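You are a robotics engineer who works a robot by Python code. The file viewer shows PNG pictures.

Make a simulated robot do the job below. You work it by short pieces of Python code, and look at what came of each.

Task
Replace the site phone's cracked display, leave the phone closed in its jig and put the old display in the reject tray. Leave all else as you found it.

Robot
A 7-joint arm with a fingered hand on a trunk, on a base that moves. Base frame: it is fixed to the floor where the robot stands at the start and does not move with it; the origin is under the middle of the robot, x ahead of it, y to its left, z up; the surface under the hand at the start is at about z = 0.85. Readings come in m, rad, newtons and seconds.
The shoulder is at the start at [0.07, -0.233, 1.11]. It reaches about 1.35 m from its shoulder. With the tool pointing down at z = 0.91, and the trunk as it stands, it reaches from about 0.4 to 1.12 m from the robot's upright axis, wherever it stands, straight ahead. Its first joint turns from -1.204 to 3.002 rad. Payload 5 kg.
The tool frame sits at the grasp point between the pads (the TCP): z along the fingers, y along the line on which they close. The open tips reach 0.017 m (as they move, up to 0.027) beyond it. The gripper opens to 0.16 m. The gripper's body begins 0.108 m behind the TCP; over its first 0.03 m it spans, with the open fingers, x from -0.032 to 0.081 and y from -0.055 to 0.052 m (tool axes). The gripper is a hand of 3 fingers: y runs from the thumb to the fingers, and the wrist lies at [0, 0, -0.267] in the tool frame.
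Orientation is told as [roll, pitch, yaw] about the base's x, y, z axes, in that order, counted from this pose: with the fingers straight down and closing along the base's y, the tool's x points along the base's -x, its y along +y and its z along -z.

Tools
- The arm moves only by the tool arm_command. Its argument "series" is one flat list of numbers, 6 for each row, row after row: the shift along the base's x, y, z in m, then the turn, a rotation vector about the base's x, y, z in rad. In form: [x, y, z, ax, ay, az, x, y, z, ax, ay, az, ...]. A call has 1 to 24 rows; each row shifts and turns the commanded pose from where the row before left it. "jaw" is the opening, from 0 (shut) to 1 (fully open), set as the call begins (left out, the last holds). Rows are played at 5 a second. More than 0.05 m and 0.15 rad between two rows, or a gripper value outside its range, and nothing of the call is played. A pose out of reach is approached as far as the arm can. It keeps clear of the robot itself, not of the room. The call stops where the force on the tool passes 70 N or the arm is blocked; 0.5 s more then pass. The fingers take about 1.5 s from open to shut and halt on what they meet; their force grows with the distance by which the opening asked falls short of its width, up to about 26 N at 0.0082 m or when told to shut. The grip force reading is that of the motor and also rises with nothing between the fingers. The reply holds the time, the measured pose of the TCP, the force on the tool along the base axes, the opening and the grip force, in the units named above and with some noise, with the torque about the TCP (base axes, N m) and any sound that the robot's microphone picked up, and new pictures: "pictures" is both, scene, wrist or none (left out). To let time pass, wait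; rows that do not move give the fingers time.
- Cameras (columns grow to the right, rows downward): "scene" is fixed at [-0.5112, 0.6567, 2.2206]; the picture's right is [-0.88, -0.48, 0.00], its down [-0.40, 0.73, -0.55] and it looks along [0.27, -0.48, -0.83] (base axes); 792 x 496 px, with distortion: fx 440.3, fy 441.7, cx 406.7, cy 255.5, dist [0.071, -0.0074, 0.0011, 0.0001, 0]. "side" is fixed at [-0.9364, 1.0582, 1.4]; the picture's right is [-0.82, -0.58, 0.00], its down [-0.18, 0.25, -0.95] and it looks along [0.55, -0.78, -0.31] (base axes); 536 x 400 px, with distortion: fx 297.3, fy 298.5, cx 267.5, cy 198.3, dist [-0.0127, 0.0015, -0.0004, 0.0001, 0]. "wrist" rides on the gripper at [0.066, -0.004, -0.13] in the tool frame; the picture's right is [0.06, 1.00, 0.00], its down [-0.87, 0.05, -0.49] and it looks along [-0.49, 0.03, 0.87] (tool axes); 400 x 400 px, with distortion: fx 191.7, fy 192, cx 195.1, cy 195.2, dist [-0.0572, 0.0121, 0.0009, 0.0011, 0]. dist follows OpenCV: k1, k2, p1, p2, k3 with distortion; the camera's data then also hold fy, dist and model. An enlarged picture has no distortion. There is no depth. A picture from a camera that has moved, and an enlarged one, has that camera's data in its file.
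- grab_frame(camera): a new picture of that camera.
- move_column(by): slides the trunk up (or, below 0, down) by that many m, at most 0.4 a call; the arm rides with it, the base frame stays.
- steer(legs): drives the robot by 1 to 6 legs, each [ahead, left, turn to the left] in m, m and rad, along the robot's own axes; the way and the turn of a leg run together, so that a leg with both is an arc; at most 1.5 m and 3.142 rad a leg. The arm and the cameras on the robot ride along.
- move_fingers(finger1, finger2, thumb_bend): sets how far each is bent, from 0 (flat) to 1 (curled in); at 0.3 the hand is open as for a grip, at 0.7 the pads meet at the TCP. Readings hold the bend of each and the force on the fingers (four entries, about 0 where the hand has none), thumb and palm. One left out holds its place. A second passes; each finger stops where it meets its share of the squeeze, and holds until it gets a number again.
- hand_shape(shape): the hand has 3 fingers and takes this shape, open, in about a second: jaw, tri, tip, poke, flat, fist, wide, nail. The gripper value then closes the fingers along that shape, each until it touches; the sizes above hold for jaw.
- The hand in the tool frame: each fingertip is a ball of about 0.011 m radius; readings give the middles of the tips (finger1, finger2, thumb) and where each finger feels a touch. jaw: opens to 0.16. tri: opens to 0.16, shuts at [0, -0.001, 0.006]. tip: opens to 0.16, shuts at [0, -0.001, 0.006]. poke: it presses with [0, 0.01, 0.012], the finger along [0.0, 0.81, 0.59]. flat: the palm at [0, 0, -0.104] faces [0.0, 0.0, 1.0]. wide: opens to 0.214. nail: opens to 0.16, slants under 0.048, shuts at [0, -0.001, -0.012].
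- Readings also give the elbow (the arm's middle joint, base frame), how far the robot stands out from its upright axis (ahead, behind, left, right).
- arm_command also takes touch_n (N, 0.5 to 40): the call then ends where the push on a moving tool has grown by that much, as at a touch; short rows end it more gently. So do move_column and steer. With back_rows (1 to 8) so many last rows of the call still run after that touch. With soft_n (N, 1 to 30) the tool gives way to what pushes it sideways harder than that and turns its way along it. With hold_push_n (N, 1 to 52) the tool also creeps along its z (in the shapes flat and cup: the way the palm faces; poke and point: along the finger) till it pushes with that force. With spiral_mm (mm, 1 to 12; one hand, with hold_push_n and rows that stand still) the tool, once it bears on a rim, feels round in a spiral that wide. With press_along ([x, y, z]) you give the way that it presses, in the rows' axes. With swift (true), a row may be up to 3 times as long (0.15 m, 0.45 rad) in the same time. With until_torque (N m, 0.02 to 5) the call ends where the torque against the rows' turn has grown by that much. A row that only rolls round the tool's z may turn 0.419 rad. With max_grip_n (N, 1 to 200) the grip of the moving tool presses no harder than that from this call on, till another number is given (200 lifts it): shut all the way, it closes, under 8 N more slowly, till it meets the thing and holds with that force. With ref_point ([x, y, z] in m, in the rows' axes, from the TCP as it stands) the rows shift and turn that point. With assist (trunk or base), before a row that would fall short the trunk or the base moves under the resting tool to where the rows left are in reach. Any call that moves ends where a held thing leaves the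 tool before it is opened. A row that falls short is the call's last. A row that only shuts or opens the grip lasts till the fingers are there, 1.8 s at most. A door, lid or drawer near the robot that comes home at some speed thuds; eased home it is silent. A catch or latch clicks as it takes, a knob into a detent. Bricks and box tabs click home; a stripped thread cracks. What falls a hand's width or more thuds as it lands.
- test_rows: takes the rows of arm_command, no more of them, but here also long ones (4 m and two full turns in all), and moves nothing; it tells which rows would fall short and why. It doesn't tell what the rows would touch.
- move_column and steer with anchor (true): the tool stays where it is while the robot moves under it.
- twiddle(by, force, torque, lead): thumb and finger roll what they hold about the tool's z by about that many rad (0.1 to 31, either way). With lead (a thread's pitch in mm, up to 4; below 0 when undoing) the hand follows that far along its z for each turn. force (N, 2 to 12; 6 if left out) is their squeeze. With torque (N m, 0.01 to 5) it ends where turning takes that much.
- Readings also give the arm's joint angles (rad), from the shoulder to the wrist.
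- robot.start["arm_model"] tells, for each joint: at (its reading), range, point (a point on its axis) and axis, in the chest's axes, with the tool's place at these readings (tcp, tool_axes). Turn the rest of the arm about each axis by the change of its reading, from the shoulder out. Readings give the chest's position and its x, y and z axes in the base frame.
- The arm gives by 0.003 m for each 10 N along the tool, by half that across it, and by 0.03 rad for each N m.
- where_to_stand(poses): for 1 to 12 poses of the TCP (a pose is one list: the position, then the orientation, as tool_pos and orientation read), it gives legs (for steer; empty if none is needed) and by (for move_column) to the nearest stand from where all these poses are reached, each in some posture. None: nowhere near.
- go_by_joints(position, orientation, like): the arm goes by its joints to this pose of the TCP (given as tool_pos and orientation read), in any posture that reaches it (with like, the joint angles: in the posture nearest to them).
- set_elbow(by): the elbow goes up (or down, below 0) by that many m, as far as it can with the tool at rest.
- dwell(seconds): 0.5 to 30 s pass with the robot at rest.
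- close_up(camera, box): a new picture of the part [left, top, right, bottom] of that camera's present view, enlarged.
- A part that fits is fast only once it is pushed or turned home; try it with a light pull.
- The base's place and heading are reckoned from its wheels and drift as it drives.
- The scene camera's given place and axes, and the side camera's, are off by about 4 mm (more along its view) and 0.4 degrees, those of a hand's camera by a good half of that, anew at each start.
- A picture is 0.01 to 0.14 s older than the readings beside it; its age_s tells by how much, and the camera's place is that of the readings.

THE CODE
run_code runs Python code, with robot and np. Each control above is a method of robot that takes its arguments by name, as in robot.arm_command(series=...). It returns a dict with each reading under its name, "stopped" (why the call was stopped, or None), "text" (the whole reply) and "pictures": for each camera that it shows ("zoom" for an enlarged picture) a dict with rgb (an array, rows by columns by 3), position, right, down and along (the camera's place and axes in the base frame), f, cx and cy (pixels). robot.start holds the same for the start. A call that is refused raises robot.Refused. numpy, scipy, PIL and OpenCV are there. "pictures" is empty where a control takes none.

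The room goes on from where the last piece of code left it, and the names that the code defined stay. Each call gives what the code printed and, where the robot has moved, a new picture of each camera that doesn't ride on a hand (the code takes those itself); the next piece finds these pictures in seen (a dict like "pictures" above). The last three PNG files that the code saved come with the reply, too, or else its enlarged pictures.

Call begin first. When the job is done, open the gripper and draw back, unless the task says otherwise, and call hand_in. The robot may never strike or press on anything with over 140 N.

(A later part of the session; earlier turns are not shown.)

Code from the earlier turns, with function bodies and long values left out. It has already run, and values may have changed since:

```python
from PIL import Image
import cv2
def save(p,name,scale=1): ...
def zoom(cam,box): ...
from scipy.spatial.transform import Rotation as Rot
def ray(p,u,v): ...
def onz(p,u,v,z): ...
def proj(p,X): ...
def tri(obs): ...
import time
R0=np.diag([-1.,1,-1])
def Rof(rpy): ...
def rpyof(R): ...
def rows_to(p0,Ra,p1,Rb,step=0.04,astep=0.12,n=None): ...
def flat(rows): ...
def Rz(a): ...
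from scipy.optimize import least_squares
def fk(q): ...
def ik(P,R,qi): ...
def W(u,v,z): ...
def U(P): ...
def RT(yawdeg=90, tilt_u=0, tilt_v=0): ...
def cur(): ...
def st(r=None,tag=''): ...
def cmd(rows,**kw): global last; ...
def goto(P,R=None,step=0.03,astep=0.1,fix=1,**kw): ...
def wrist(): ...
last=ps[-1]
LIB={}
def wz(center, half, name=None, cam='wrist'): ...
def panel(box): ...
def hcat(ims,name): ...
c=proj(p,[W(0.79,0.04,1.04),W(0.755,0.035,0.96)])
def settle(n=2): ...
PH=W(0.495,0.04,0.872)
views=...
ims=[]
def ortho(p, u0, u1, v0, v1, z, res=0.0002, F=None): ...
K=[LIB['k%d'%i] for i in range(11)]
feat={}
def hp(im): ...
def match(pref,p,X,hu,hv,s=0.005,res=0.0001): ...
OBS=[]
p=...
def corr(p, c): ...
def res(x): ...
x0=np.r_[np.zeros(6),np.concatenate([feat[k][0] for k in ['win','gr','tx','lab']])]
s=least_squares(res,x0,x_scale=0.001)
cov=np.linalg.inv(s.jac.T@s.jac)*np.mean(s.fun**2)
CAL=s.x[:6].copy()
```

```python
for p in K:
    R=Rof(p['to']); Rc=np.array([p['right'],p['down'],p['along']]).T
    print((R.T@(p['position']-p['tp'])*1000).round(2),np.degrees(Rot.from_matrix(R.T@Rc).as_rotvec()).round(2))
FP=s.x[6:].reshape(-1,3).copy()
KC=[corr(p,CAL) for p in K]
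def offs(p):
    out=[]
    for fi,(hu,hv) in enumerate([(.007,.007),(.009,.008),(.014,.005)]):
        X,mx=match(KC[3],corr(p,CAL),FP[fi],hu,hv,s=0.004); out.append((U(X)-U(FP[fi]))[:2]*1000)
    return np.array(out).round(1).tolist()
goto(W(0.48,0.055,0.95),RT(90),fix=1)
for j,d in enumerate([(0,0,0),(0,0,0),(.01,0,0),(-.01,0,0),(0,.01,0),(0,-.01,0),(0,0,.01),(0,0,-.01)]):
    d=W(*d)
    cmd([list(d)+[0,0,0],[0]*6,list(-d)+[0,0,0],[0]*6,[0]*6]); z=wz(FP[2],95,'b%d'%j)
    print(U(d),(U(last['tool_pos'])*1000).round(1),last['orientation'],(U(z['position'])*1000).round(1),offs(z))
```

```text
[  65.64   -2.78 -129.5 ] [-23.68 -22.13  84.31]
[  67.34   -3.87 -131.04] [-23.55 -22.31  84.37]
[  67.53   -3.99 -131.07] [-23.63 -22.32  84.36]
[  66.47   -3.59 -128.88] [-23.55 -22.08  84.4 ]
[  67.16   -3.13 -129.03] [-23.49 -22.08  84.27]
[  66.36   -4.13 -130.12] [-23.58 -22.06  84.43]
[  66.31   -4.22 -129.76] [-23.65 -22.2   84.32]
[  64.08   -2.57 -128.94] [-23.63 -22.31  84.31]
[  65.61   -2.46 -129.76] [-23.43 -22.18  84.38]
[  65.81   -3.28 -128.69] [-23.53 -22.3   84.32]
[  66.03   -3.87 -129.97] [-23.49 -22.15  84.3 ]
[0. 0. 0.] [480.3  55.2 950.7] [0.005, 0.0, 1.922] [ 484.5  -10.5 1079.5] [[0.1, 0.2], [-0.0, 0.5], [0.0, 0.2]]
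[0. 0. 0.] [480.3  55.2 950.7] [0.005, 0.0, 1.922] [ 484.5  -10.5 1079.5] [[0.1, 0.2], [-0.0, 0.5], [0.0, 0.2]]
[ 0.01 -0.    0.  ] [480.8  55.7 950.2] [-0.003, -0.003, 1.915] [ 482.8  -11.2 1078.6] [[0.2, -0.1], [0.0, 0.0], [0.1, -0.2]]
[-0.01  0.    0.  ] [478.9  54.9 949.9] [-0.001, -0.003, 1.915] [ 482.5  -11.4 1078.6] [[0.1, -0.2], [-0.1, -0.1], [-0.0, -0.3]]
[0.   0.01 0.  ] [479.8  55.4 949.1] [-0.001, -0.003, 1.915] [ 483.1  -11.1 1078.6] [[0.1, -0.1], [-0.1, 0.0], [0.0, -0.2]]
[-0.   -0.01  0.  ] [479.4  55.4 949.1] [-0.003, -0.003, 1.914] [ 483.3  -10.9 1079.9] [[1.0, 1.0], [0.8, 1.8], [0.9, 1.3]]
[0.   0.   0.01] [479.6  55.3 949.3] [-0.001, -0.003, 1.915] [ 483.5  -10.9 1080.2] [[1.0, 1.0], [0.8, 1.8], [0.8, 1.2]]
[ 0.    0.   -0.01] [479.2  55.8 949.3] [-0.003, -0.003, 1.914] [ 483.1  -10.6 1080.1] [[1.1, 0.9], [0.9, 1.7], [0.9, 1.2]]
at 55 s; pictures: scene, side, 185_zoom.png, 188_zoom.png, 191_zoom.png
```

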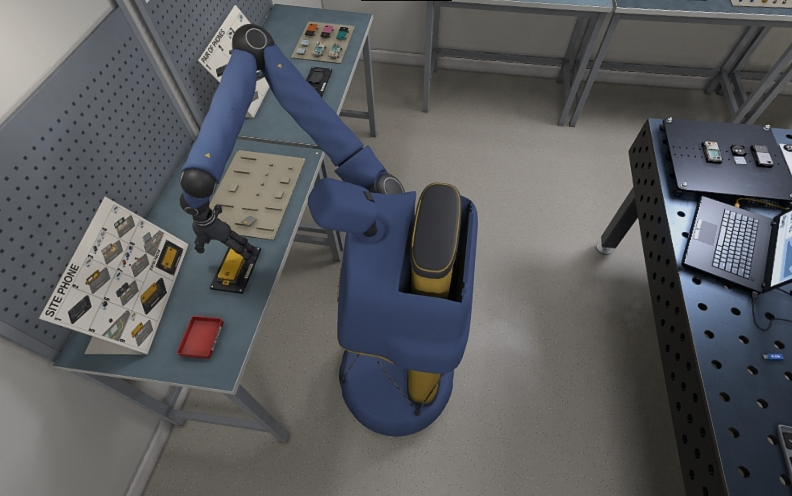

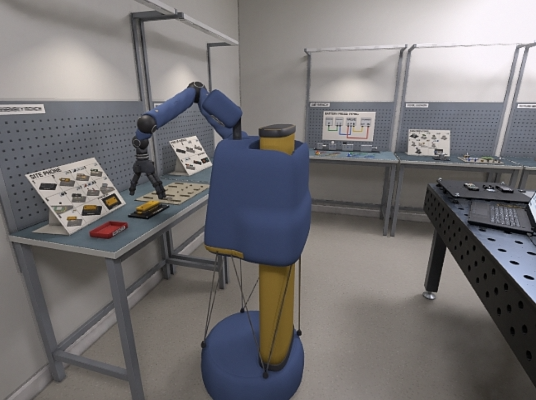

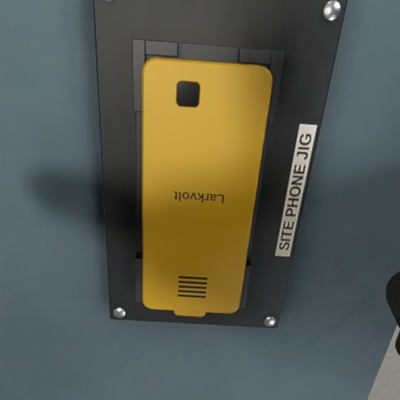

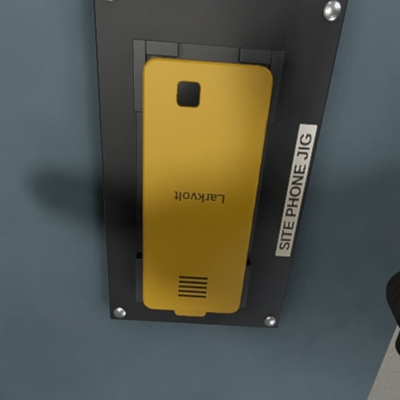

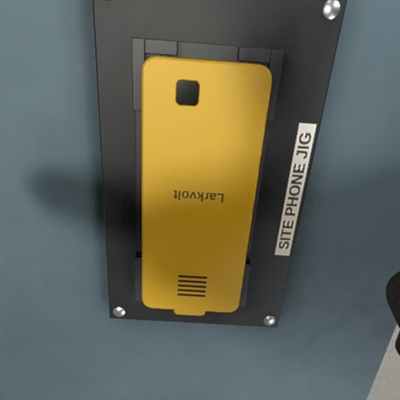

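```python
CP=[W(0.4798,0.0553,0.9497),Rof([-0.001,-0.002,1.917])]
LOG=[]
def cmd(rows,**kw):
    global last
    rows=[list(map(float,r)) for r in rows]
    last=robot.arm_command(series=flat(rows),**kw)
    for r in rows:
        CP[0]=CP[0]+np.array(r[:3]); CP[1]=Rot.from_rotvec(r[3:]).as_matrix()@CP[1]
    p,R=cur()
    if last['stopped'] or 'hold_push_n' in kw or 'soft_n' in kw:
        CP[0]=p.copy(); CP[1]=R.copy(); LOG.append(None)
    else: LOG.append(np.r_[U(p-CP[0])*1000,np.degrees(U(Rot.from_matrix(R@CP[1].T).as_rotvec()))])
    return last
def goto(P,R=None,step=0.03,astep=0.1,hold=2,**kw):
    if R is None: R=CP[1]
    rows=rows_to(CP[0],CP[1],P,R,step,astep)+[[0]*6]*hold
    while rows:
        cmd(rows[:24],**kw); rows=rows[24:]
        if last['stopped']: st(tag='STOPPED'); return last
    return last
_wz=wz
def wz(center,half,name=None,cam='wrist'):
    z=_wz(center,half,name,cam); z['cp']=CP[0].copy(); z['cR']=CP[1].copy(); return z
views=[(0.48,0.055,0.95,90,0,0),(0.48,0.11,0.94,90,0,0),(0.48,0.0,0.94,90,0,0),(0.48,0.055,0.95,90,25,0),(0.48,0.03,0.95,90,-20,0),(0.48,0.055,0.96,90,0,20),(0.48,0.055,0.96,90,0,-15),(0.48,0.055,1.0,90,0,0),(0.48,0.055,0.95,135,0,0),(0.48,0.055,0.95,180,0,0),(0.43,0.055,0.95,180,0,0),(0.48,0.055,0.95,45,0,0),(0.48,0.055,0.95,0,0,0),(0.54,0.055,0.95,0,0,0),(0.48,0.055,0.95,90,0,0)]
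K2=[]
for i,(u,v,zz,yw,a,b) in enumerate(views):
    goto(W(u,v,zz),RT(yw,a,b),hold=3); z=wz(FP[2],95,'m%d'%i); K2.append(z); print(i,LOG[-1].round(2) if LOG[-1] is not None else None,last['joint angles'],last['trunk travel left (down, up)'])
save(K2[3],'a.png',2)
```

```text
0 [-0.63 -0.88 -1.6   0.17 -0.06 -0.14] [2.332, 0.435, -2.033, 2.187, -1.084, 0.487, 0.141] [-0.5, 0.44]
1 [-1.21 -0.83 -0.3   0.17 -0.17 -0.08] [2.299, 0.34, -1.998, 2.145, -1.063, 0.48, 0.211] [-0.5, 0.44]
2 [ 0.25 -0.72  0.2   0.17 -0.17 -0.14] [2.347, 0.527, -2.084, 2.231, -1.1, 0.463, 0.07] [-0.5, 0.44]
3 [ 0.26 -1.95  0.4   0.04  0.16 -0.01] [2.238, 0.75, -2.009, 2.265, -0.826, 0.393, 0.072] [-0.5, 0.44]
4 [ 0.48  1.51 -0.2   0.18 -0.   -0.14] [2.386, 0.202, -2.114, 2.121, -1.262, 0.579, 0.103] [-0.5, 0.44]
5 [ 0.06 -1.03 -1.1   0.06  0.05  0.32] [2.274, 0.387, -2.084, 1.979, -1.14, 0.852, -0.052] [-0.5, 0.44]
6 [ 0.2  -0.65  0.6   0.11  0.22  0.04] [2.393, 0.426, -2.011, 2.325, -1.089, 0.243, 0.271] [-0.5, 0.44]
7 [-0.59 -1.96  0.3   0.29  0.    0.21] [2.4, 0.445, -2.011, 2.159, -1.108, 0.581, 0.11] [-0.5, 0.44]
8 [-0.15 -0.74 -0.7   0.12  0.28 -0.04] [2.37, 0.417, -2.08, 2.185, -1.033, 0.506, -0.639] [-0.5, 0.44]
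9 [ 0.25 -1.09 -1.2   0.23  0.    0.34] [2.405, 0.401, -2.128, 2.192, -0.979, 0.508, -1.421] [-0.5, 0.44]
10 [-0.16 -0.59 -0.1   0.23 -0.11  0.29] [2.428, 0.417, -2.089, 2.297, -0.962, 0.492, -1.319] [-0.5, 0.44]
11 [0.99 0.66 0.1  0.16 0.08 0.12] [2.32, 0.44, -2.016, 2.183, -1.103, 0.487, 0.918] [-0.5, 0.44]
12 [ 1.61  0.01 -0.2   0.06  0.17  0.37] [2.279, 0.454, -1.965, 2.176, -1.157, 0.482, 1.688] [-0.5, 0.44]
13 [0.5  0.92 1.6  0.23 0.23 0.54] [2.258, 0.428, -2.009, 2.042, -1.173, 0.494, 1.566] [-0.5, 0.44]
14 [ 1.79 -0.37 -0.2  -0.06  0.06  0.44] [2.365, 0.417, -2.079, 2.183, -1.04, 0.501, 0.136] [-0.5, 0.44]
at 88 s; pictures: scene, side, a.png
```

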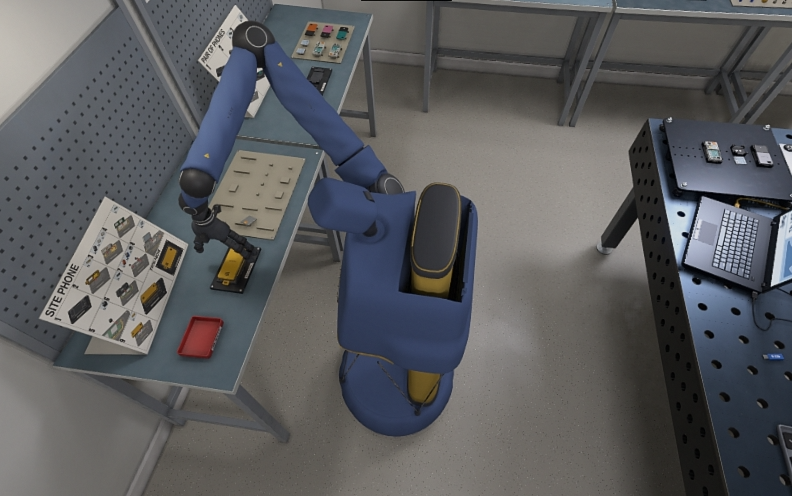

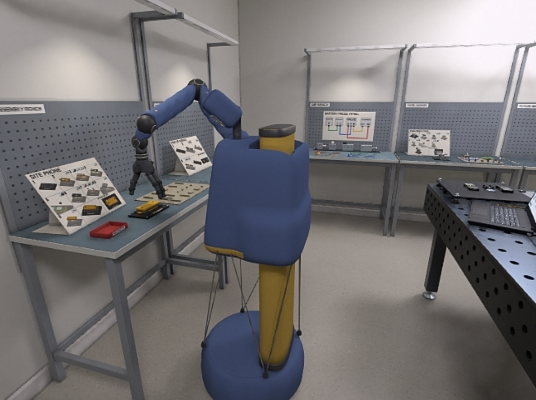

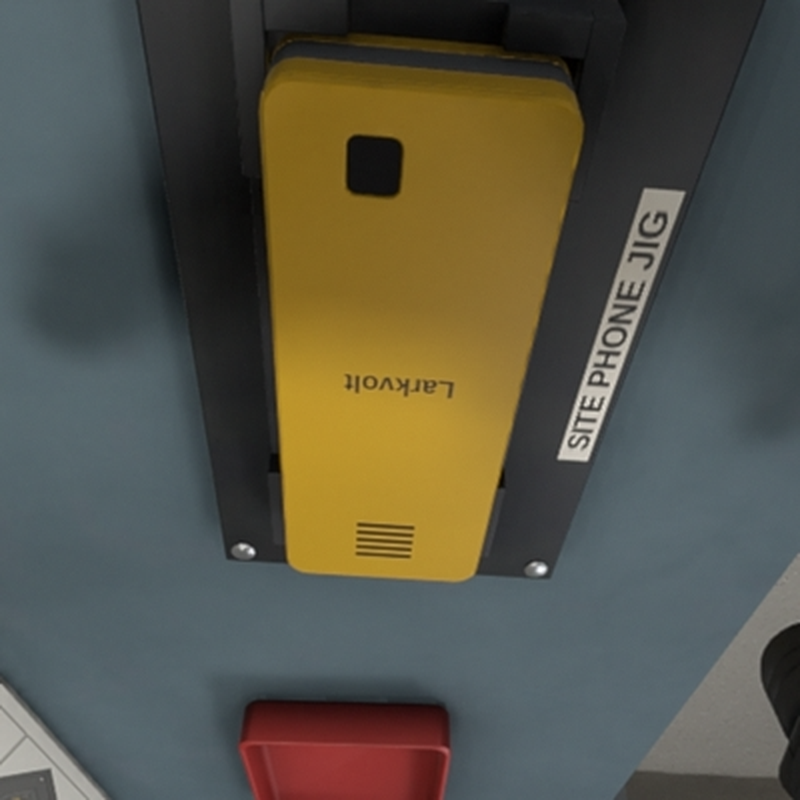

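```python
Rm0=Rot.from_matrix([Rof(p['to']).T@np.array([p['right'],p['down'],p['along']]).T for p in K+K2]).mean().as_matrix()
tm0=np.mean([Rof(p['to']).T@(p['position']-p['tp']) for p in K+K2],0); print(tm0,Rm0)
def withpose(p,P,R,c):
    q=dict(p); q['position']=P+R@(tm0+c[:3]); R2=R@Rm0@Rot.from_rotvec(c[3:6]).as_matrix(); q['right'],q['down'],q['along']=R2.T; return q
def toolof(p,src):
    if src=='cmd': return p['cp'],p['cR']
    if src=='meas': return p['tp'],Rof(p['to'])
    Rc=np.array([p['right'],p['down'],p['along']]).T; R=Rot.from_matrix(Rc@Rm0.T).as_matrix(); return p['position']-R@tm0,R
lab=U(FP[3])
FT=[(FP[0],.007,.007),(FP[1],.009,.008),(FP[2],.014,.005),(W(lab[0],lab[1]+0.026,lab[2]),.007,.012),(W(lab[0],lab[1]-0.026,lab[2]),.007,.012)]
ALL=K2+K
OB=[]
for fi,(X0,hu,hv) in enumerate(FT):
    for i,p in enumerate(ALL):
        q=corr(p,CAL); X,mx=match(corr(K2[11],CAL),q,X0,hu,hv,s=0.004,res=0.0001); px=proj(q,X)[0]
        if mx>0.8 and px.min()>25 and px.max()<375: OB.append((i,fi,px))
print(len(OB))
for src in ['cmd','meas','pic']:
    ob=[o for o in OB if o[0]<len(K2)]
    def res(x):
        c=x[:6];P=x[6:].reshape(-1,3); Q=[withpose(p,*toolof(p,src),c) for p in K2]
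        return np.concatenate([proj(Q[i],P[fi])[0]-px for i,fi,px in ob])
    x0=np.r_[np.zeros(6),np.concatenate([f[0] for f in FT])]
    s=least_squares(res,x0,x_scale=0.001); print(src,np.sqrt(np.mean(s.fun**2)),s.x[:6]*1000); print(np.array([U(P) for P in s.x[6:].reshape(-1,3)]))
    print([np.mean([s.fun[2*j:2*j+2] for j,o in enumerate(ob) if o[0]==i],0).round(1).tolist() for i in range(len(K2))])
```

```text
[ 0.066  -0.0038 -0.1297] [[ 0.0626 -0.8694 -0.4902]
 [ 0.998   0.0548  0.0303]
 [ 0.0005 -0.4911  0.8711]]
102
cmd 0.9110451551928764 [-2.5853 -0.2651  0.7262 -3.34    7.9947  2.1218]
[[0.4835 0.0069 0.8852]
 [0.4774 0.1061 0.8926]
 [0.4768 0.0537 0.8927]
 [0.4216 0.0858 0.863 ]
 [0.4218 0.0339 0.863 ]]
[[-0.2, -0.8], [1.4, 0.8], [1.1, -0.3], [0.5, 0.6], [-0.1, 1.3], [0.3, -1.0], [-0.3, 0.4], [0.9, 0.3], [0.5, 1.3], [-0.3, -0.2], [-0.6, -1.1], [-0.8, 0.2], [0.6, 0.3], [-0.8, 0.3], [-1.8, -2.2]]
meas 0.944752582121794 [  0.0307   0.3627   5.9918 -17.7739   4.6679  -8.1006]
[[0.4872 0.0077 0.8719]
 [0.4772 0.1052 0.8903]
 [0.4771 0.0532 0.8895]
 [0.4227 0.0843 0.8619]
 [0.4233 0.0332 0.8609]]
[[-1.0, 0.9], [0.2, 1.0], [0.9, -0.0], [0.9, 0.8], [-0.1, -0.4], [-1.1, 0.3], [0.2, 0.8], [0.2, 0.5], [-0.1, 1.0], [-0.7, 0.4], [1.4, -2.3], [-0.9, -1.3], [0.8, -0.7], [-1.1, 0.5], [0.9, -1.0]]
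pic 1.1018141918525217 [-1.5266  0.0949  1.3043 -5.4987  6.749   4.4679]
[[0.4791 0.0057 0.9079]
 [0.4772 0.1061 0.8907]
 [0.4767 0.0532 0.8909]
 [0.421  0.0857 0.8612]
 [0.4213 0.0334 0.8613]]
[[0.3, 0.3], [-0.6, 0.3], [-1.2, -0.8], [1.7, -0.4], [-0.4, 1.1], [0.7, -0.9], [-1.5, -0.8], [0.2, 0.2], [-0.8, -0.4], [0.1, 2.0], [-0.7, -0.8], [1.6, -2.3], [1.0, 2.2], [-1.0, 0.4], [0.1, 0.5]]
at 88 s; pictures: none, as the robot has not moved
```

```python
C0=np.array([-2.0,0,1,-4,7,3])*1e-3
def fused(p):
    L=[toolof(p,s_) for s_ in (['cmd'] if p.get('cp') is not None else [])+['meas','pic']]
    return np.mean([l[0] for l in L],0),Rot.from_matrix([l[1] for l in L]).mean().as_matrix()
Q=[withpose(p,*fused(p),C0) for p in ALL]
ims=[ortho(Q[i],0.40,0.555,-0.05,0.16,0.862,0.0003) for i in [7,12,9,15]]
Image.fromarray(np.vstack([np.hstack(ims[:2]),np.hstack(ims[2:])])).save('a.png'); print(ims[0].shape)
```

```text
(517, 701, 3)
at 88 s; pictures: a.png
```

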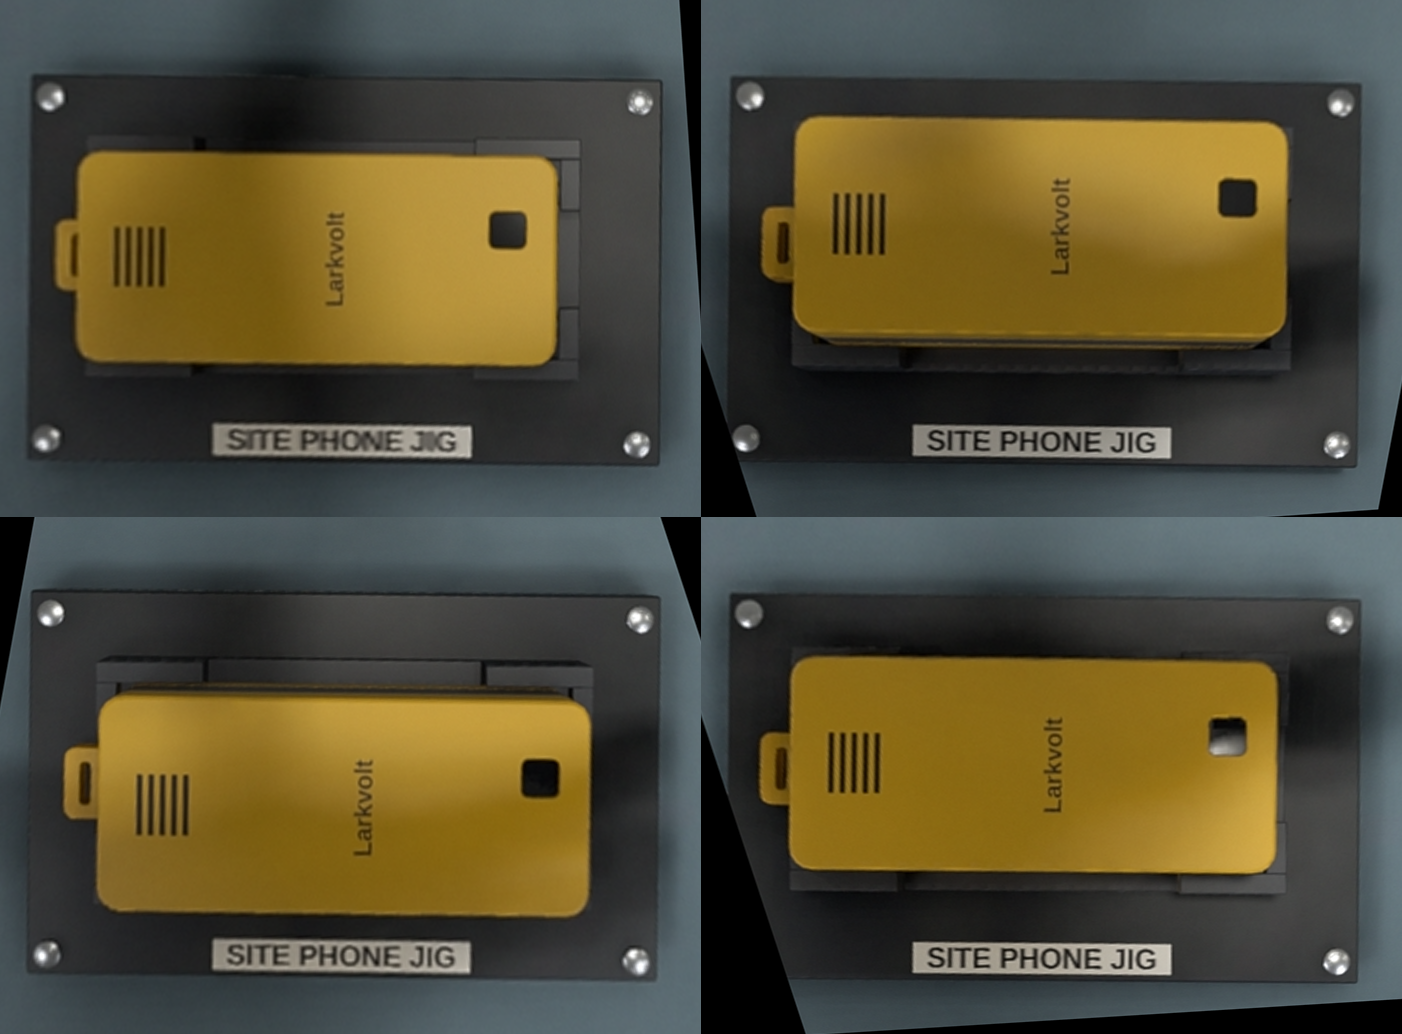

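```python
def screw(q,X,s=0.003,res=0.0001,r=0.0041):
    u,v,z=U(X); h=r+0.0013+s
    px=proj(q,[W(u+a,v+b,z) for a in(-.005,.005) for b in (-.005,.005)]); H,Wd=q['rgb'].shape[:2]
    if px.min()<1 or px[:,0].max()>Wd-2 or px[:,1].max()>H-2: return X,0
    im=ortho(q,u-h,u+h,v-h,v+h,z,res).astype(np.float32).mean(2)
    bg=np.percentile(im,40); g=np.clip((im-bg-5)/30,0,1)
    n=int(round((r+0.0013)/res)); yy,xx=np.mgrid[-n:n+1,-n:n+1]; t=np.clip((r/res-np.hypot(xx,yy))/4+0.5,0,1).astype(np.float32)
    m=cv2.matchTemplate(g,t,cv2.TM_CCOEFF_NORMED); _,mx,_,(j,i)=cv2.minMaxLoc(m)
    return W(u+h-(i+n)*res,v+h-(j+n)*res,z),mx
def window(q,X,s=0.003,res=0.0001,r=0.0047):
    u,v,z=U(X); h=r+0.002+s
    im=ortho(q,u-h,u+h,v-h,v+h,z,res).astype(np.float32); g=im[...,0]-im[...,2]; g=np.clip(g/np.percentile(g,80),0,1)
    n=int(round((r+0.002)/res)); yy,xx=np.mgrid[-n:n+1,-n:n+1]; t=1-np.clip((r/res-np.maximum(abs(xx),abs(yy)))/4+0.5,0,1).astype(np.float32)
    m=cv2.matchTemplate(g,t,cv2.TM_CCOEFF_NORMED); _,mx,_,(j,i)=cv2.minMaxLoc(m)
    return W(u+h-(i+n)*res,v+h-(j+n)*res,z),mx
LM=[W(.4835,.0069,.8915),W(.4774,.1061,.8915),W(.4768,.0537,.8915),W(.4216,.0858,.862),W(.4218,.0339,.862),W(.5259,.145,.8625),W(.5244,-.0317,.8625),W(.4236,.1462,.8625),W(.4218,-.0308,.8625)]
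def collect(Q):
    OB=[]
    for i,q in enumerate(Q):
        for fi,X0 in enumerate(LM):
            if fi==0: X,mx=window(q,X0)
            elif fi<5: X,mx=match(Q[12] if fi<3 else Q[15],q,X0,*FT[fi][1:],s=0.003)
            else: X,mx=screw(q,X0)
            px=proj(q,X)[0]
            if mx>0.82 and px.min()>(22 if fi<5 else 5) and px.max()<(378 if fi<5 else 395): OB.append((i,fi,px))
    return OB
from scipy.sparse import lil_matrix
def bundle(OB):
    N=len(ALL); F0=[fused(p) for p in ALL]
    def poses(x):
        d=x[6+27:].reshape(N,6); return [(F0[i][0]+d[i,:3],Rot.from_rotvec(d[i,3:]).as_matrix()@F0[i][1]) for i in range(N)],d
    def res(x):
        PS,d=poses(x); P=x[6:33].reshape(-1,3); Qs=[withpose(p,*PS[i],x[:6]) for i,p in enumerate(ALL)]
        return np.concatenate([(proj(Qs[i],P[fi])[0]-px)/0.25 for i,fi,px in OB]+[(d/np.array([.0005]*3+[.0013]*3)).ravel(),x[:3]/0.002,x[3:6]/0.004])
    x0=np.r_[C0,np.concatenate(LM),np.zeros(6*N)]
    s=least_squares(res,x0,x_scale=0.001,loss='soft_l1'); PS,d=poses(s.x)
    return s,PS
OB=collect(Q); print(len(OB),np.bincount([o[1] for o in OB]))
s,PS=bundle(OB); C0=s.x[:6].copy(); LM=list(s.x[6:33].reshape(-1,3)); Q=[withpose(p,*PS[i],C0) for i,p in enumerate(ALL)]
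OB=collect(Q); s,PS=bundle(OB); C0=s.x[:6].copy(); LM=list(s.x[6:33].reshape(-1,3)); Q=[withpose(p,*PS[i],C0) for i,p in enumerate(ALL)]
print(len(OB),np.sqrt(np.mean(s.fun[:2*len(OB)]**2))*0.25,C0*1000); print(np.array([U(P) for P in LM])*1000)
print(np.sqrt(np.diag(np.linalg.inv(s.jac.T@s.jac)))[:15]*1000)
for src in ['cmd','meas','pic']:
    E=np.array([np.r_[U(toolof(p,src)[0]-PS[i][0])*1000,np.degrees(U(Rot.from_matrix(toolof(p,src)[1]@PS[i][1].T).as_rotvec()))] for i,p in enumerate(K2)]); print(src,E.mean(0).round(2),E.std(0).round(2))
```

```text
195 [26 26 26 25 24 20 16 17 15]
197 0.08382705129802297 [-1.9286  0.6801  1.8317 -4.7235  2.8346  2.5146]
[[485.5303   6.3656 890.778 ]
 [477.7502 106.1309 891.2572]
 [477.1931  53.8706 891.2783]
 [422.0831  85.8158 861.8266]
 [422.1836  34.124  861.7772]
 [525.902  144.953  862.6134]
 [524.0368 -31.0727 862.9903]
 [423.8085 146.0348 862.6552]
 [422.0655 -30.0666 862.8813]]
[0.2679 0.2052 0.8488 0.7741 1.2212 1.9711 0.1625 0.1814 0.8296 0.2297 0.2645 0.8388 0.1566 0.1485 0.8323]
cmd [-0.09  0.38  0.09 -0.1  -0.03 -0.12] [0.65 0.46 0.32 0.08 0.11 0.18]
meas [ 0.16 -0.13 -0.07  0.04  0.02  0.02] [0.5  0.83 0.58 0.04 0.05 0.07]
pic [-0.05 -0.13 -0.03  0.04  0.01  0.03] [0.72 0.5  0.53 0.05 0.08 0.04]
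at 88 s; pictures: none, as the robot has not moved
```

```python
scr=np.array(LM[5:9]); JO=scr.mean(0); JO[2]=0.85
ev=(scr[0]-scr[1])+(scr[2]-scr[3]); eu=(scr[0]-scr[2])+(scr[1]-scr[3])
JTH=(np.arctan2(ev[1],ev[0])-np.pi/2)*0.7+np.arctan2(eu[1],eu[0])*0.3
print(JO,np.degrees(JTH))
LIBSRC='''
JB=Rz(JTH)
def J(u,v,z): return JO+JB@np.array([u,v,z],float)/1000
def Ji(P): return JB.T@(np.array(P,float)-JO)*1000
def Jv(a): return JB.T@np.array(a,float)
def Vj(u,v,z): return JB@np.array([u,v,z],float)
def RT(yaw=90,tu=0,tv=0): return JB@Rot.from_rotvec(np.radians([tu,tv,0])).as_matrix()@Rof([0,0,np.radians(yaw)])
def eul(R): return np.degrees(Rot.from_matrix(JB.T@R@R0.T).as_euler('xyz'))
SKIP=['time_s','tool_pos','orientation','contact_force','moment','opening','grasp_force','shape','bend','finger forces','fingertips','joint angles','elbow','trunk travel','robot x','stands out','chest ','joints allow','mean force']
def force(r=None):
    r=r or last; return Jv(r.get('mean force',r['contact_force']))
def st(tag='',r=None):
    r=r or last
    extra=[l for l in r['text'].split('\\n') if not any(l.startswith(k) for k in SKIP)]
    print(tag,'cmd',Ji(CP[0]).round(1),'meas',Ji(r['tool_pos']).round(1),eul(Rof(r['orientation'])).round(1),'F',force(r).round(1),'M',Jv(r['moment']).round(2),'op',round(r['opening']*1000,1),'g',r['grasp_force'],'ff',r['finger forces'][:5],'|',' '.join(extra))
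def cmd(rows,**kw):
    global last
    rows=[list(map(float,r)) for r in rows]
    last=robot.arm_command(series=flat(rows),**kw)
    for r in rows:
        CP[0]=CP[0]+np.array(r[:3]); CP[1]=Rot.from_rotvec(r[3:]).as_matrix()@CP[1]
    p,R=cur()
    if last['stopped'] or 'hold_push_n' in kw or 'soft_n' in kw:
        CP[0]=p.copy(); CP[1]=R.copy()
    return last
def goto(P,R=None,step=0.03,astep=0.1,hold=2,**kw):
    if R is None: R=CP[1]
    rows=rows_to(CP[0],CP[1],P,R,step,astep)+[[0]*6]*hold
    while rows:
        cmd(rows[:24],**kw); rows=rows[24:]
        if last['stopped']: st('STOPPED'); return last
    return last
def go(u,v,z,R=None,**kw): return goto(J(u,v,z),R,**kw)
def mv(du=0,dv=0,dz=0,rot=(0,0,0),n=1,hold=2,**kw):
    return cmd([list(Vj(du,dv,dz)/1000/n)+list(Vj(*np.radians(rot))/n)]*n+[[0]*6]*hold,**kw)
def snap(box=(80,20,320,300),tile=120,cam='wrist',name=None):
    x0,y0,x1,y1=box; asp={'wrist':1,'scene':496/792,'side':400/536}[cam]; th=tile*asp
    nx=max(1,int(np.ceil((x1-x0-6)/(tile*0.85)-0.17))); ny=max(1,int(np.ceil((y1-y0-6)/(th*0.85)-0.17)))
    xs=np.linspace(x0,x1-tile,nx) if nx>1 else [(x0+x1-tile)/2]; ys=np.linspace(y0,y1-th,ny) if ny>1 else [(y0+y1-th)/2]
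    Ts=[zoom(cam,[int(x),int(y),int(x+tile),int(y+th)]) for y in ys for x in xs]
    f=float(np.mean([t['f'] for t in Ts]))*1.0; H,Wd=Ts[0]['rgb'].shape[:2]
    a0=min(-t['cx']/t['f'] for t in Ts);a1=max((Wd-t['cx'])/t['f'] for t in Ts);b0=min(-t['cy']/t['f'] for t in Ts);b1=max((H-t['cy'])/t['f'] for t in Ts)
    w,h=int((a1-a0)*f),int((b1-b0)*f); acc=np.zeros((h,w,3),np.float32); ws=np.zeros((h,w),np.float32)
    yy,xx=np.mgrid[:H,:Wd]; wt=(np.minimum(np.minimum(xx,Wd-1-xx),np.minimum(yy,H-1-yy)).clip(0,30)).astype(np.float32)
    for t in Ts:
        k=f/t['f']; M=np.array([[k,0,-a0*f-k*t['cx']],[0,k,-b0*f-k*t['cy']]])
        ww=cv2.warpAffine(wt,M,(w,h)); acc+=cv2.warpAffine(t['rgb'].astype(np.float32),M,(w,h),flags=cv2.INTER_CUBIC,borderMode=cv2.BORDER_REPLICATE)*ww[...,None]; ws+=ww
    p={k:Ts[0][k] for k in ['position','right','down','along']}; p.update(rgb=(acc/np.maximum(ws,1e-6)[...,None]).clip(0,255).astype(np.uint8),f=f,cx=-a0*f,cy=-b0*f,cam=cam)
    if cam=='wrist':
        p.update(tp=np.array(last['tool_pos']),to=np.array(last['orientation']),cp=CP[0].copy(),cR=CP[1].copy(),tips=last['fingertips'],op=last['opening'])
        p['raw']={k:p[k] for k in ['position','right','down','along']}
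        P,R=fused(p); p=withpose(p,P,R,C0); p['P']=P; p['R']=R
    if name: LIB[name]=p
    return p
def orth(p,u0,u1,v0,v1,z,res=0.15):
    return ortho(p,u0,u1,v0,v1,z,res,F=J)
def plane(p,o,ex,ey,w,h,res=0.1):
    # o: top-left corner (jig mm); ex, ey: unit directions of columns and rows
    XX,YY=np.meshgrid(np.arange(0,w,res),np.arange(0,h,res))
    X=JO+((np.array(o)+XX.reshape(-1,1)*np.array(ex)+YY.reshape(-1,1)*np.array(ey))@JB.T)/1000
    px=proj(p,X).astype(np.float32)
    return cv2.remap(np.ascontiguousarray(p['rgb']),px[:,0].reshape(XX.shape),px[:,1].reshape(XX.shape),cv2.INTER_CUBIC)
def gam(im,g=0.7): return (255*(im/255.)**g).astype(np.uint8)
def grid(im,c0,r0,res,stepmm=10,cs=-1,rs=-1,lines=False):
    im=np.ascontiguousarray(im).copy(); h,w=im.shape[:2]
    for k in np.arange(-600,600,stepmm):
        x=int(round((k-c0)*cs/res)); y=int(round((k-r0)*rs/res))
        if 0<=x<w:
            cv2.line(im,(x,0),(x,h if lines else 10),(0,255,255),1); cv2.putText(im,'%g'%k,(x+2,22),0,0.4,(0,255,255),1)
        if 0<=y<h:
            cv2.line(im,(0,y),(w if lines else 10,y),(0,255,255),1); cv2.putText(im,'%g'%k,(12,y+4),0,0.4,(0,255,255),1)
    return im
def og(p,u0,u1,v0,v1,z,res=0.15,g=0.8,stepmm=10): return grid(gam(orth(p,u0,u1,v0,v1,z,res),g),v1,u1,res,stepmm)
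def sv(im,name='a.png',scale=1):
    if isinstance(im,dict): im=im['rgb']
    if scale!=1: im=cv2.resize(im,None,fx=scale,fy=scale,interpolation=cv2.INTER_CUBIC if scale>1 else cv2.INTER_AREA)
    Image.fromarray(im).save(name)
def hs(L):
    h=max(i.shape[0] for i in L); return np.hstack([np.pad(i,((0,h-i.shape[0]),(0,4),(0,0))) for i in L])
def vs(L):
    w=max(i.shape[1] for i in L); return np.vstack([np.pad(i,((0,4),(0,w-i.shape[1]),(0,0))) for i in L])
LABREF=Q[15]
def loc(p,quiet=False,extra=()):
    # refine the wrist picture's pose on the jig's screws and label
    P0,Rr=p['P'],p['R']; q=withpose(p,P0,Rr,C0); H,Wd=p['rgb'].shape[:2]
    for it in range(2):
        ob=[]
        for fi in range(3,9):
            if fi<5: X,mx=match(LABREF,q,LM[fi],*FT[fi][1:],s=0.003)
            else: X,mx=screw(q,LM[fi])
            px=proj(q,X)[0]
            if mx>0.83 and 5<px[0]<Wd-5 and 5<px[1]<H-5: ob.append((fi,LM[fi],px))
        ob+=[(-1,X,px) for X,px in extra]
        if not ob:
            print('loc: no landmarks'); return p
        def res(d):
            qq=withpose(p,P0+d[:3],Rot.from_rotvec(d[3:]).as_matrix()@Rr,C0)
            return np.concatenate([(proj(qq,X)[0]-px)/(0.00012/np.linalg.norm(X-qq['position'])*p['f']) for fi,X,px in ob]+[d/np.array([.0005]*3+[.0013]*3)])
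        s=least_squares(res,np.zeros(6),x_scale=0.001,loss='soft_l1'); d=s.x
        P,R=P0+d[:3],Rot.from_rotvec(d[3:]).as_matrix()@Rr; q=withpose(p,P,R,C0)
    for k in ['position','right','down','along']: p[k]=q[k]
    p['P']=P;p['R']=R
    if not quiet: print('loc',[o[0] for o in ob],'rms mm %.2f'%(np.sqrt(np.mean(s.fun[:-6]**2))*0.12),'tool',Ji(P).round(2),eul(R).round(2),'cmd',Ji(p['cp']).round(2),eul(p['cR']).round(2))
    return p
def at(p,x,y,z): return Ji(onz(p,x,y,0.85+z/1000))
'''
open('lib1.py','w').write(LIBSRC); exec(LIBSRC)
print([Ji(l).round(1) for l in LM])
go(0,0,100,RT(45)); go(10,0,85,RT(0,0,-35),hold=3); st(); print(last['joint angles'])
t=time.time(); p=snap((90,90,310,260),90,name='side0'); print(time.time()-t,p['rgb'].shape,p['f']); loc(p); sv(gam(p['rgb']))
```

```text
[0.4265 0.2146 0.85  ] 19.213174613101284
[array([ 12.1, -51. ,  40.8]), array([ 3.3, 48.7, 41.3]), array([ 3.3, -3.6, 41.3]), array([-52.2,  27.8,  11.8]), array([-51.5, -23.9,  11.8]), array([51.1, 88. , 12.6]), array([ 51., -88.,  13.]), array([-51. ,  88.1,  12.7]), array([-51. , -88.1,  12.9])]
 cmd [10.  0. 85.] meas [11.3 -2.4 85.4] [  0.1 -34.8   0.3] F [ 0.1 -0.2 -0.1] M [ 0.04 -0.03  0.02] op 160.1 g 0.0 ff [0.1, 0.0, 0.0, 0.0, 0.0] | 
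[2.374, 0.302, -2.028, 2.506, -1.185, -0.199, 2.126]
3.0678484439849854 (757, 983, 3) 827.5833333333334
loc [5, 6] rms mm 0.04 tool [10.82 -1.47 85.06] [ -0.1  -34.89   0.3 ] cmd [10.  0. 85.] [  0. -35.  -0.]
at 93 s; pictures: scene, side, a.png
```

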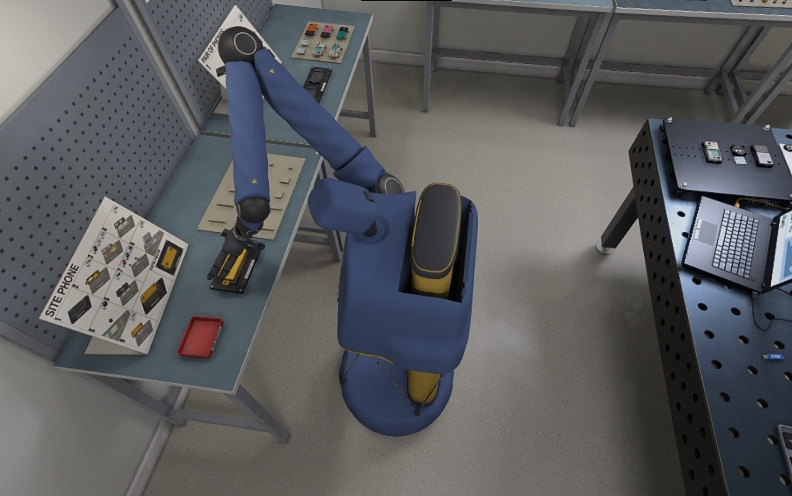

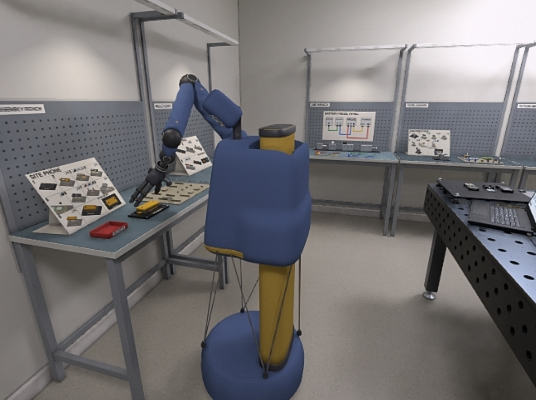

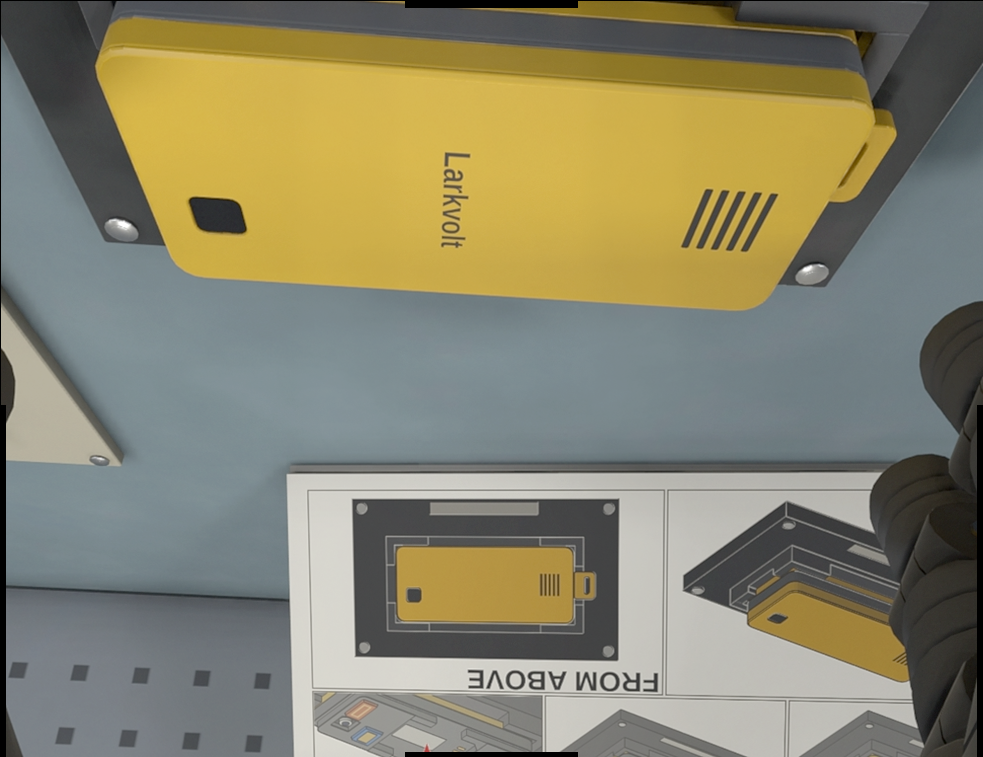

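```python
p=snap((50,0,350,180),100,name='side0'); loc(p)
top=og(Q[7],-45,50,-85,85,41.3,0.15); top2=og(Q[13],-45,50,-85,85,41.3,0.15)
sv(vs([top,top2]),'a.png')
im=plane(p,(-24.7,80,50),(0,-1,0),(0,0,-1),160,45,0.125); sv(grid(gam(im,0.6),80,50,0.125,5),'b.png')
# reference pictures of the untouched phone from the fixed cameras, taken later with the hand away
```

```text
loc [3, 4, 5, 6, 7, 8] rms mm 0.12 tool [10.48 -1.44 85.22] [ -0.07 -34.92   0.3 ] cmd [10.  0. 85.] [  0. -35.  -0.]
at 93 s; pictures: a.png, b.png
```

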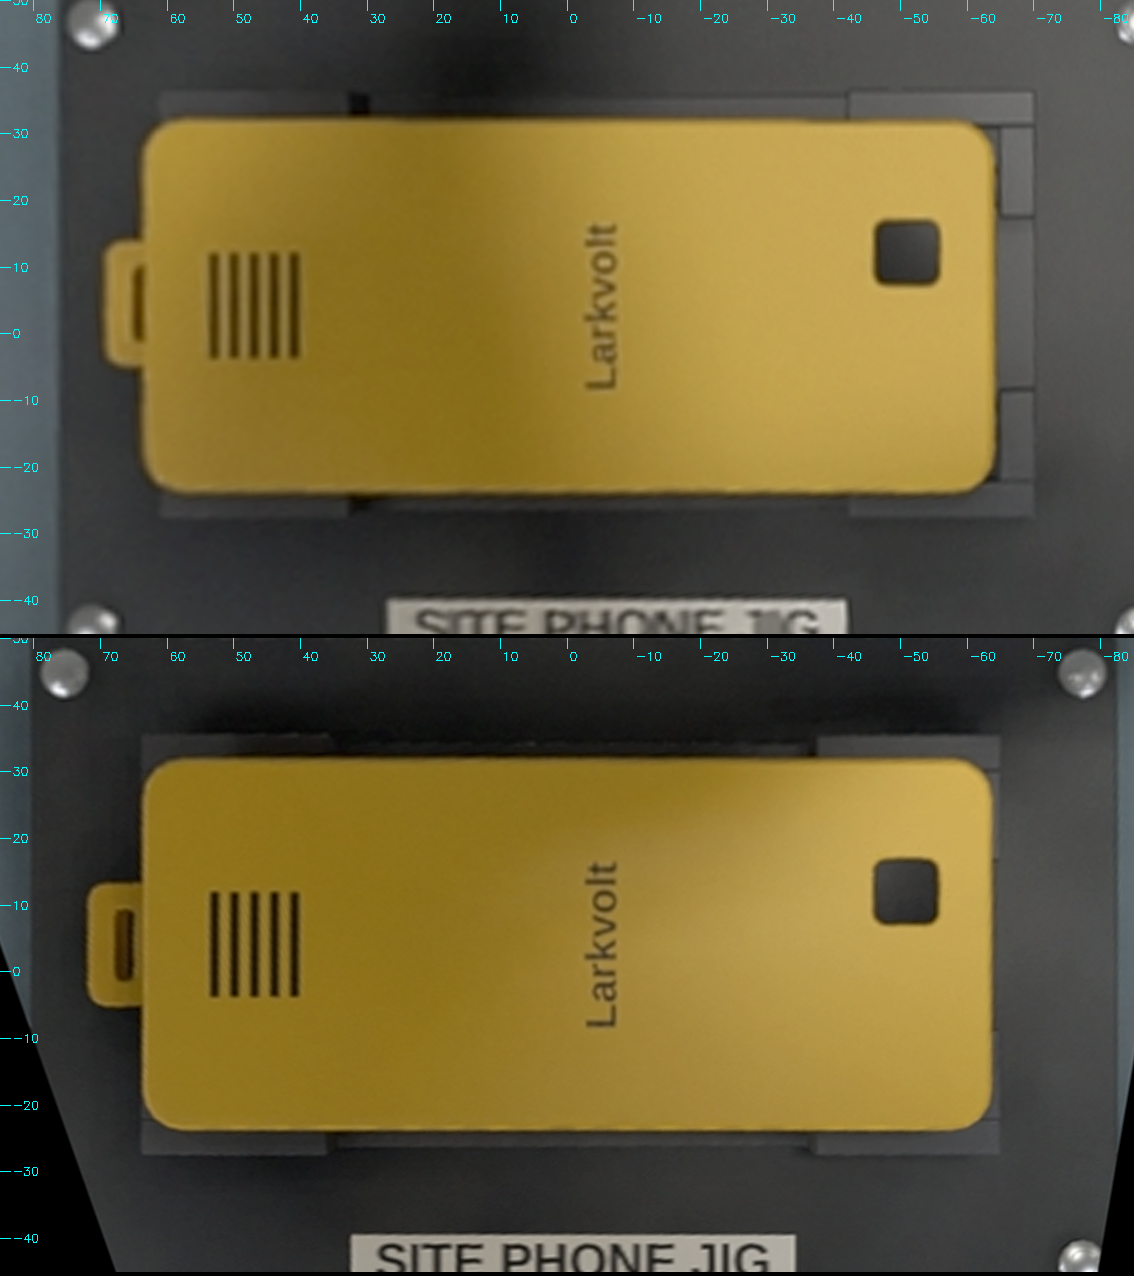

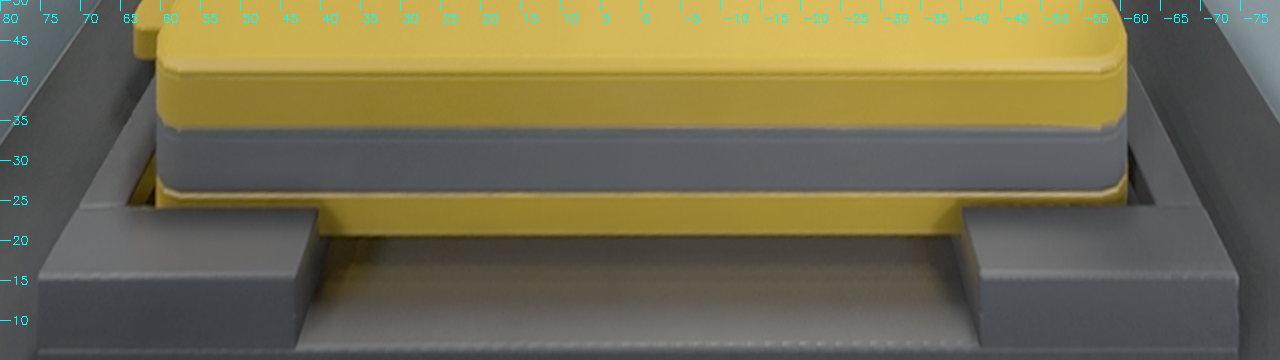

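```python
go(0,-20,130,RT(30)); go(60,-170,110,RT(90),hold=3); st(); print(last['joint angles'])
pm1=snap((0,0,400,330),140,name='mat1')
go(60,-260,110,RT(90),hold=3); pm2=snap((0,0,400,330),140,name='mat2')
go(60,-360,120,RT(90),hold=3); pm3=snap((0,0,400,330),140,name='mat3'); st(); print(last['joint angles'])
def fixed_ref(tag):
    a=zoom('scene',[168,225,300,308]); b=zoom('side',[105,175,195,242]); LIB['sc_'+tag]=a; LIB['sd_'+tag]=b; return a,b
a,b=fixed_ref('closed')
sv(og(pm2,-80,240,-520,-110,13,0.35,stepmm=20),'a.png'); sv(og(pm1,-80,240,-520,-110,13,0.35,stepmm=20),'b.png')
```

```text
cmd [  60. -170.  110.] meas [  59.3 -171.3  110.2] [ 0.1  0.3 90.2] F [ 0.1 -0.6 -0.3] M [-0.02  0.01  0.  ] op 160.1 g 0.2 ff [0.1, 0.0, 0.1, 0.1, 0.1] | 
[2.409, 0.672, -2.211, 2.131, -1.189, 0.496, -0.22]
 cmd [  60. -360.  120.] meas [  59.  -361.9  119.1] [ 0.1  0.3 90.2] F [ 0.1 -0.3 -0.3] M [ 0.02  0.03 -0.01] op 160.1 g 0.0 ff [0.0, 0.0, 0.0, 0.1, 0.0] | 
[2.539, 0.932, -2.381, 2.059, -1.361, 0.466, -0.614]
at 101 s; pictures: scene, side, a.png, b.png
```

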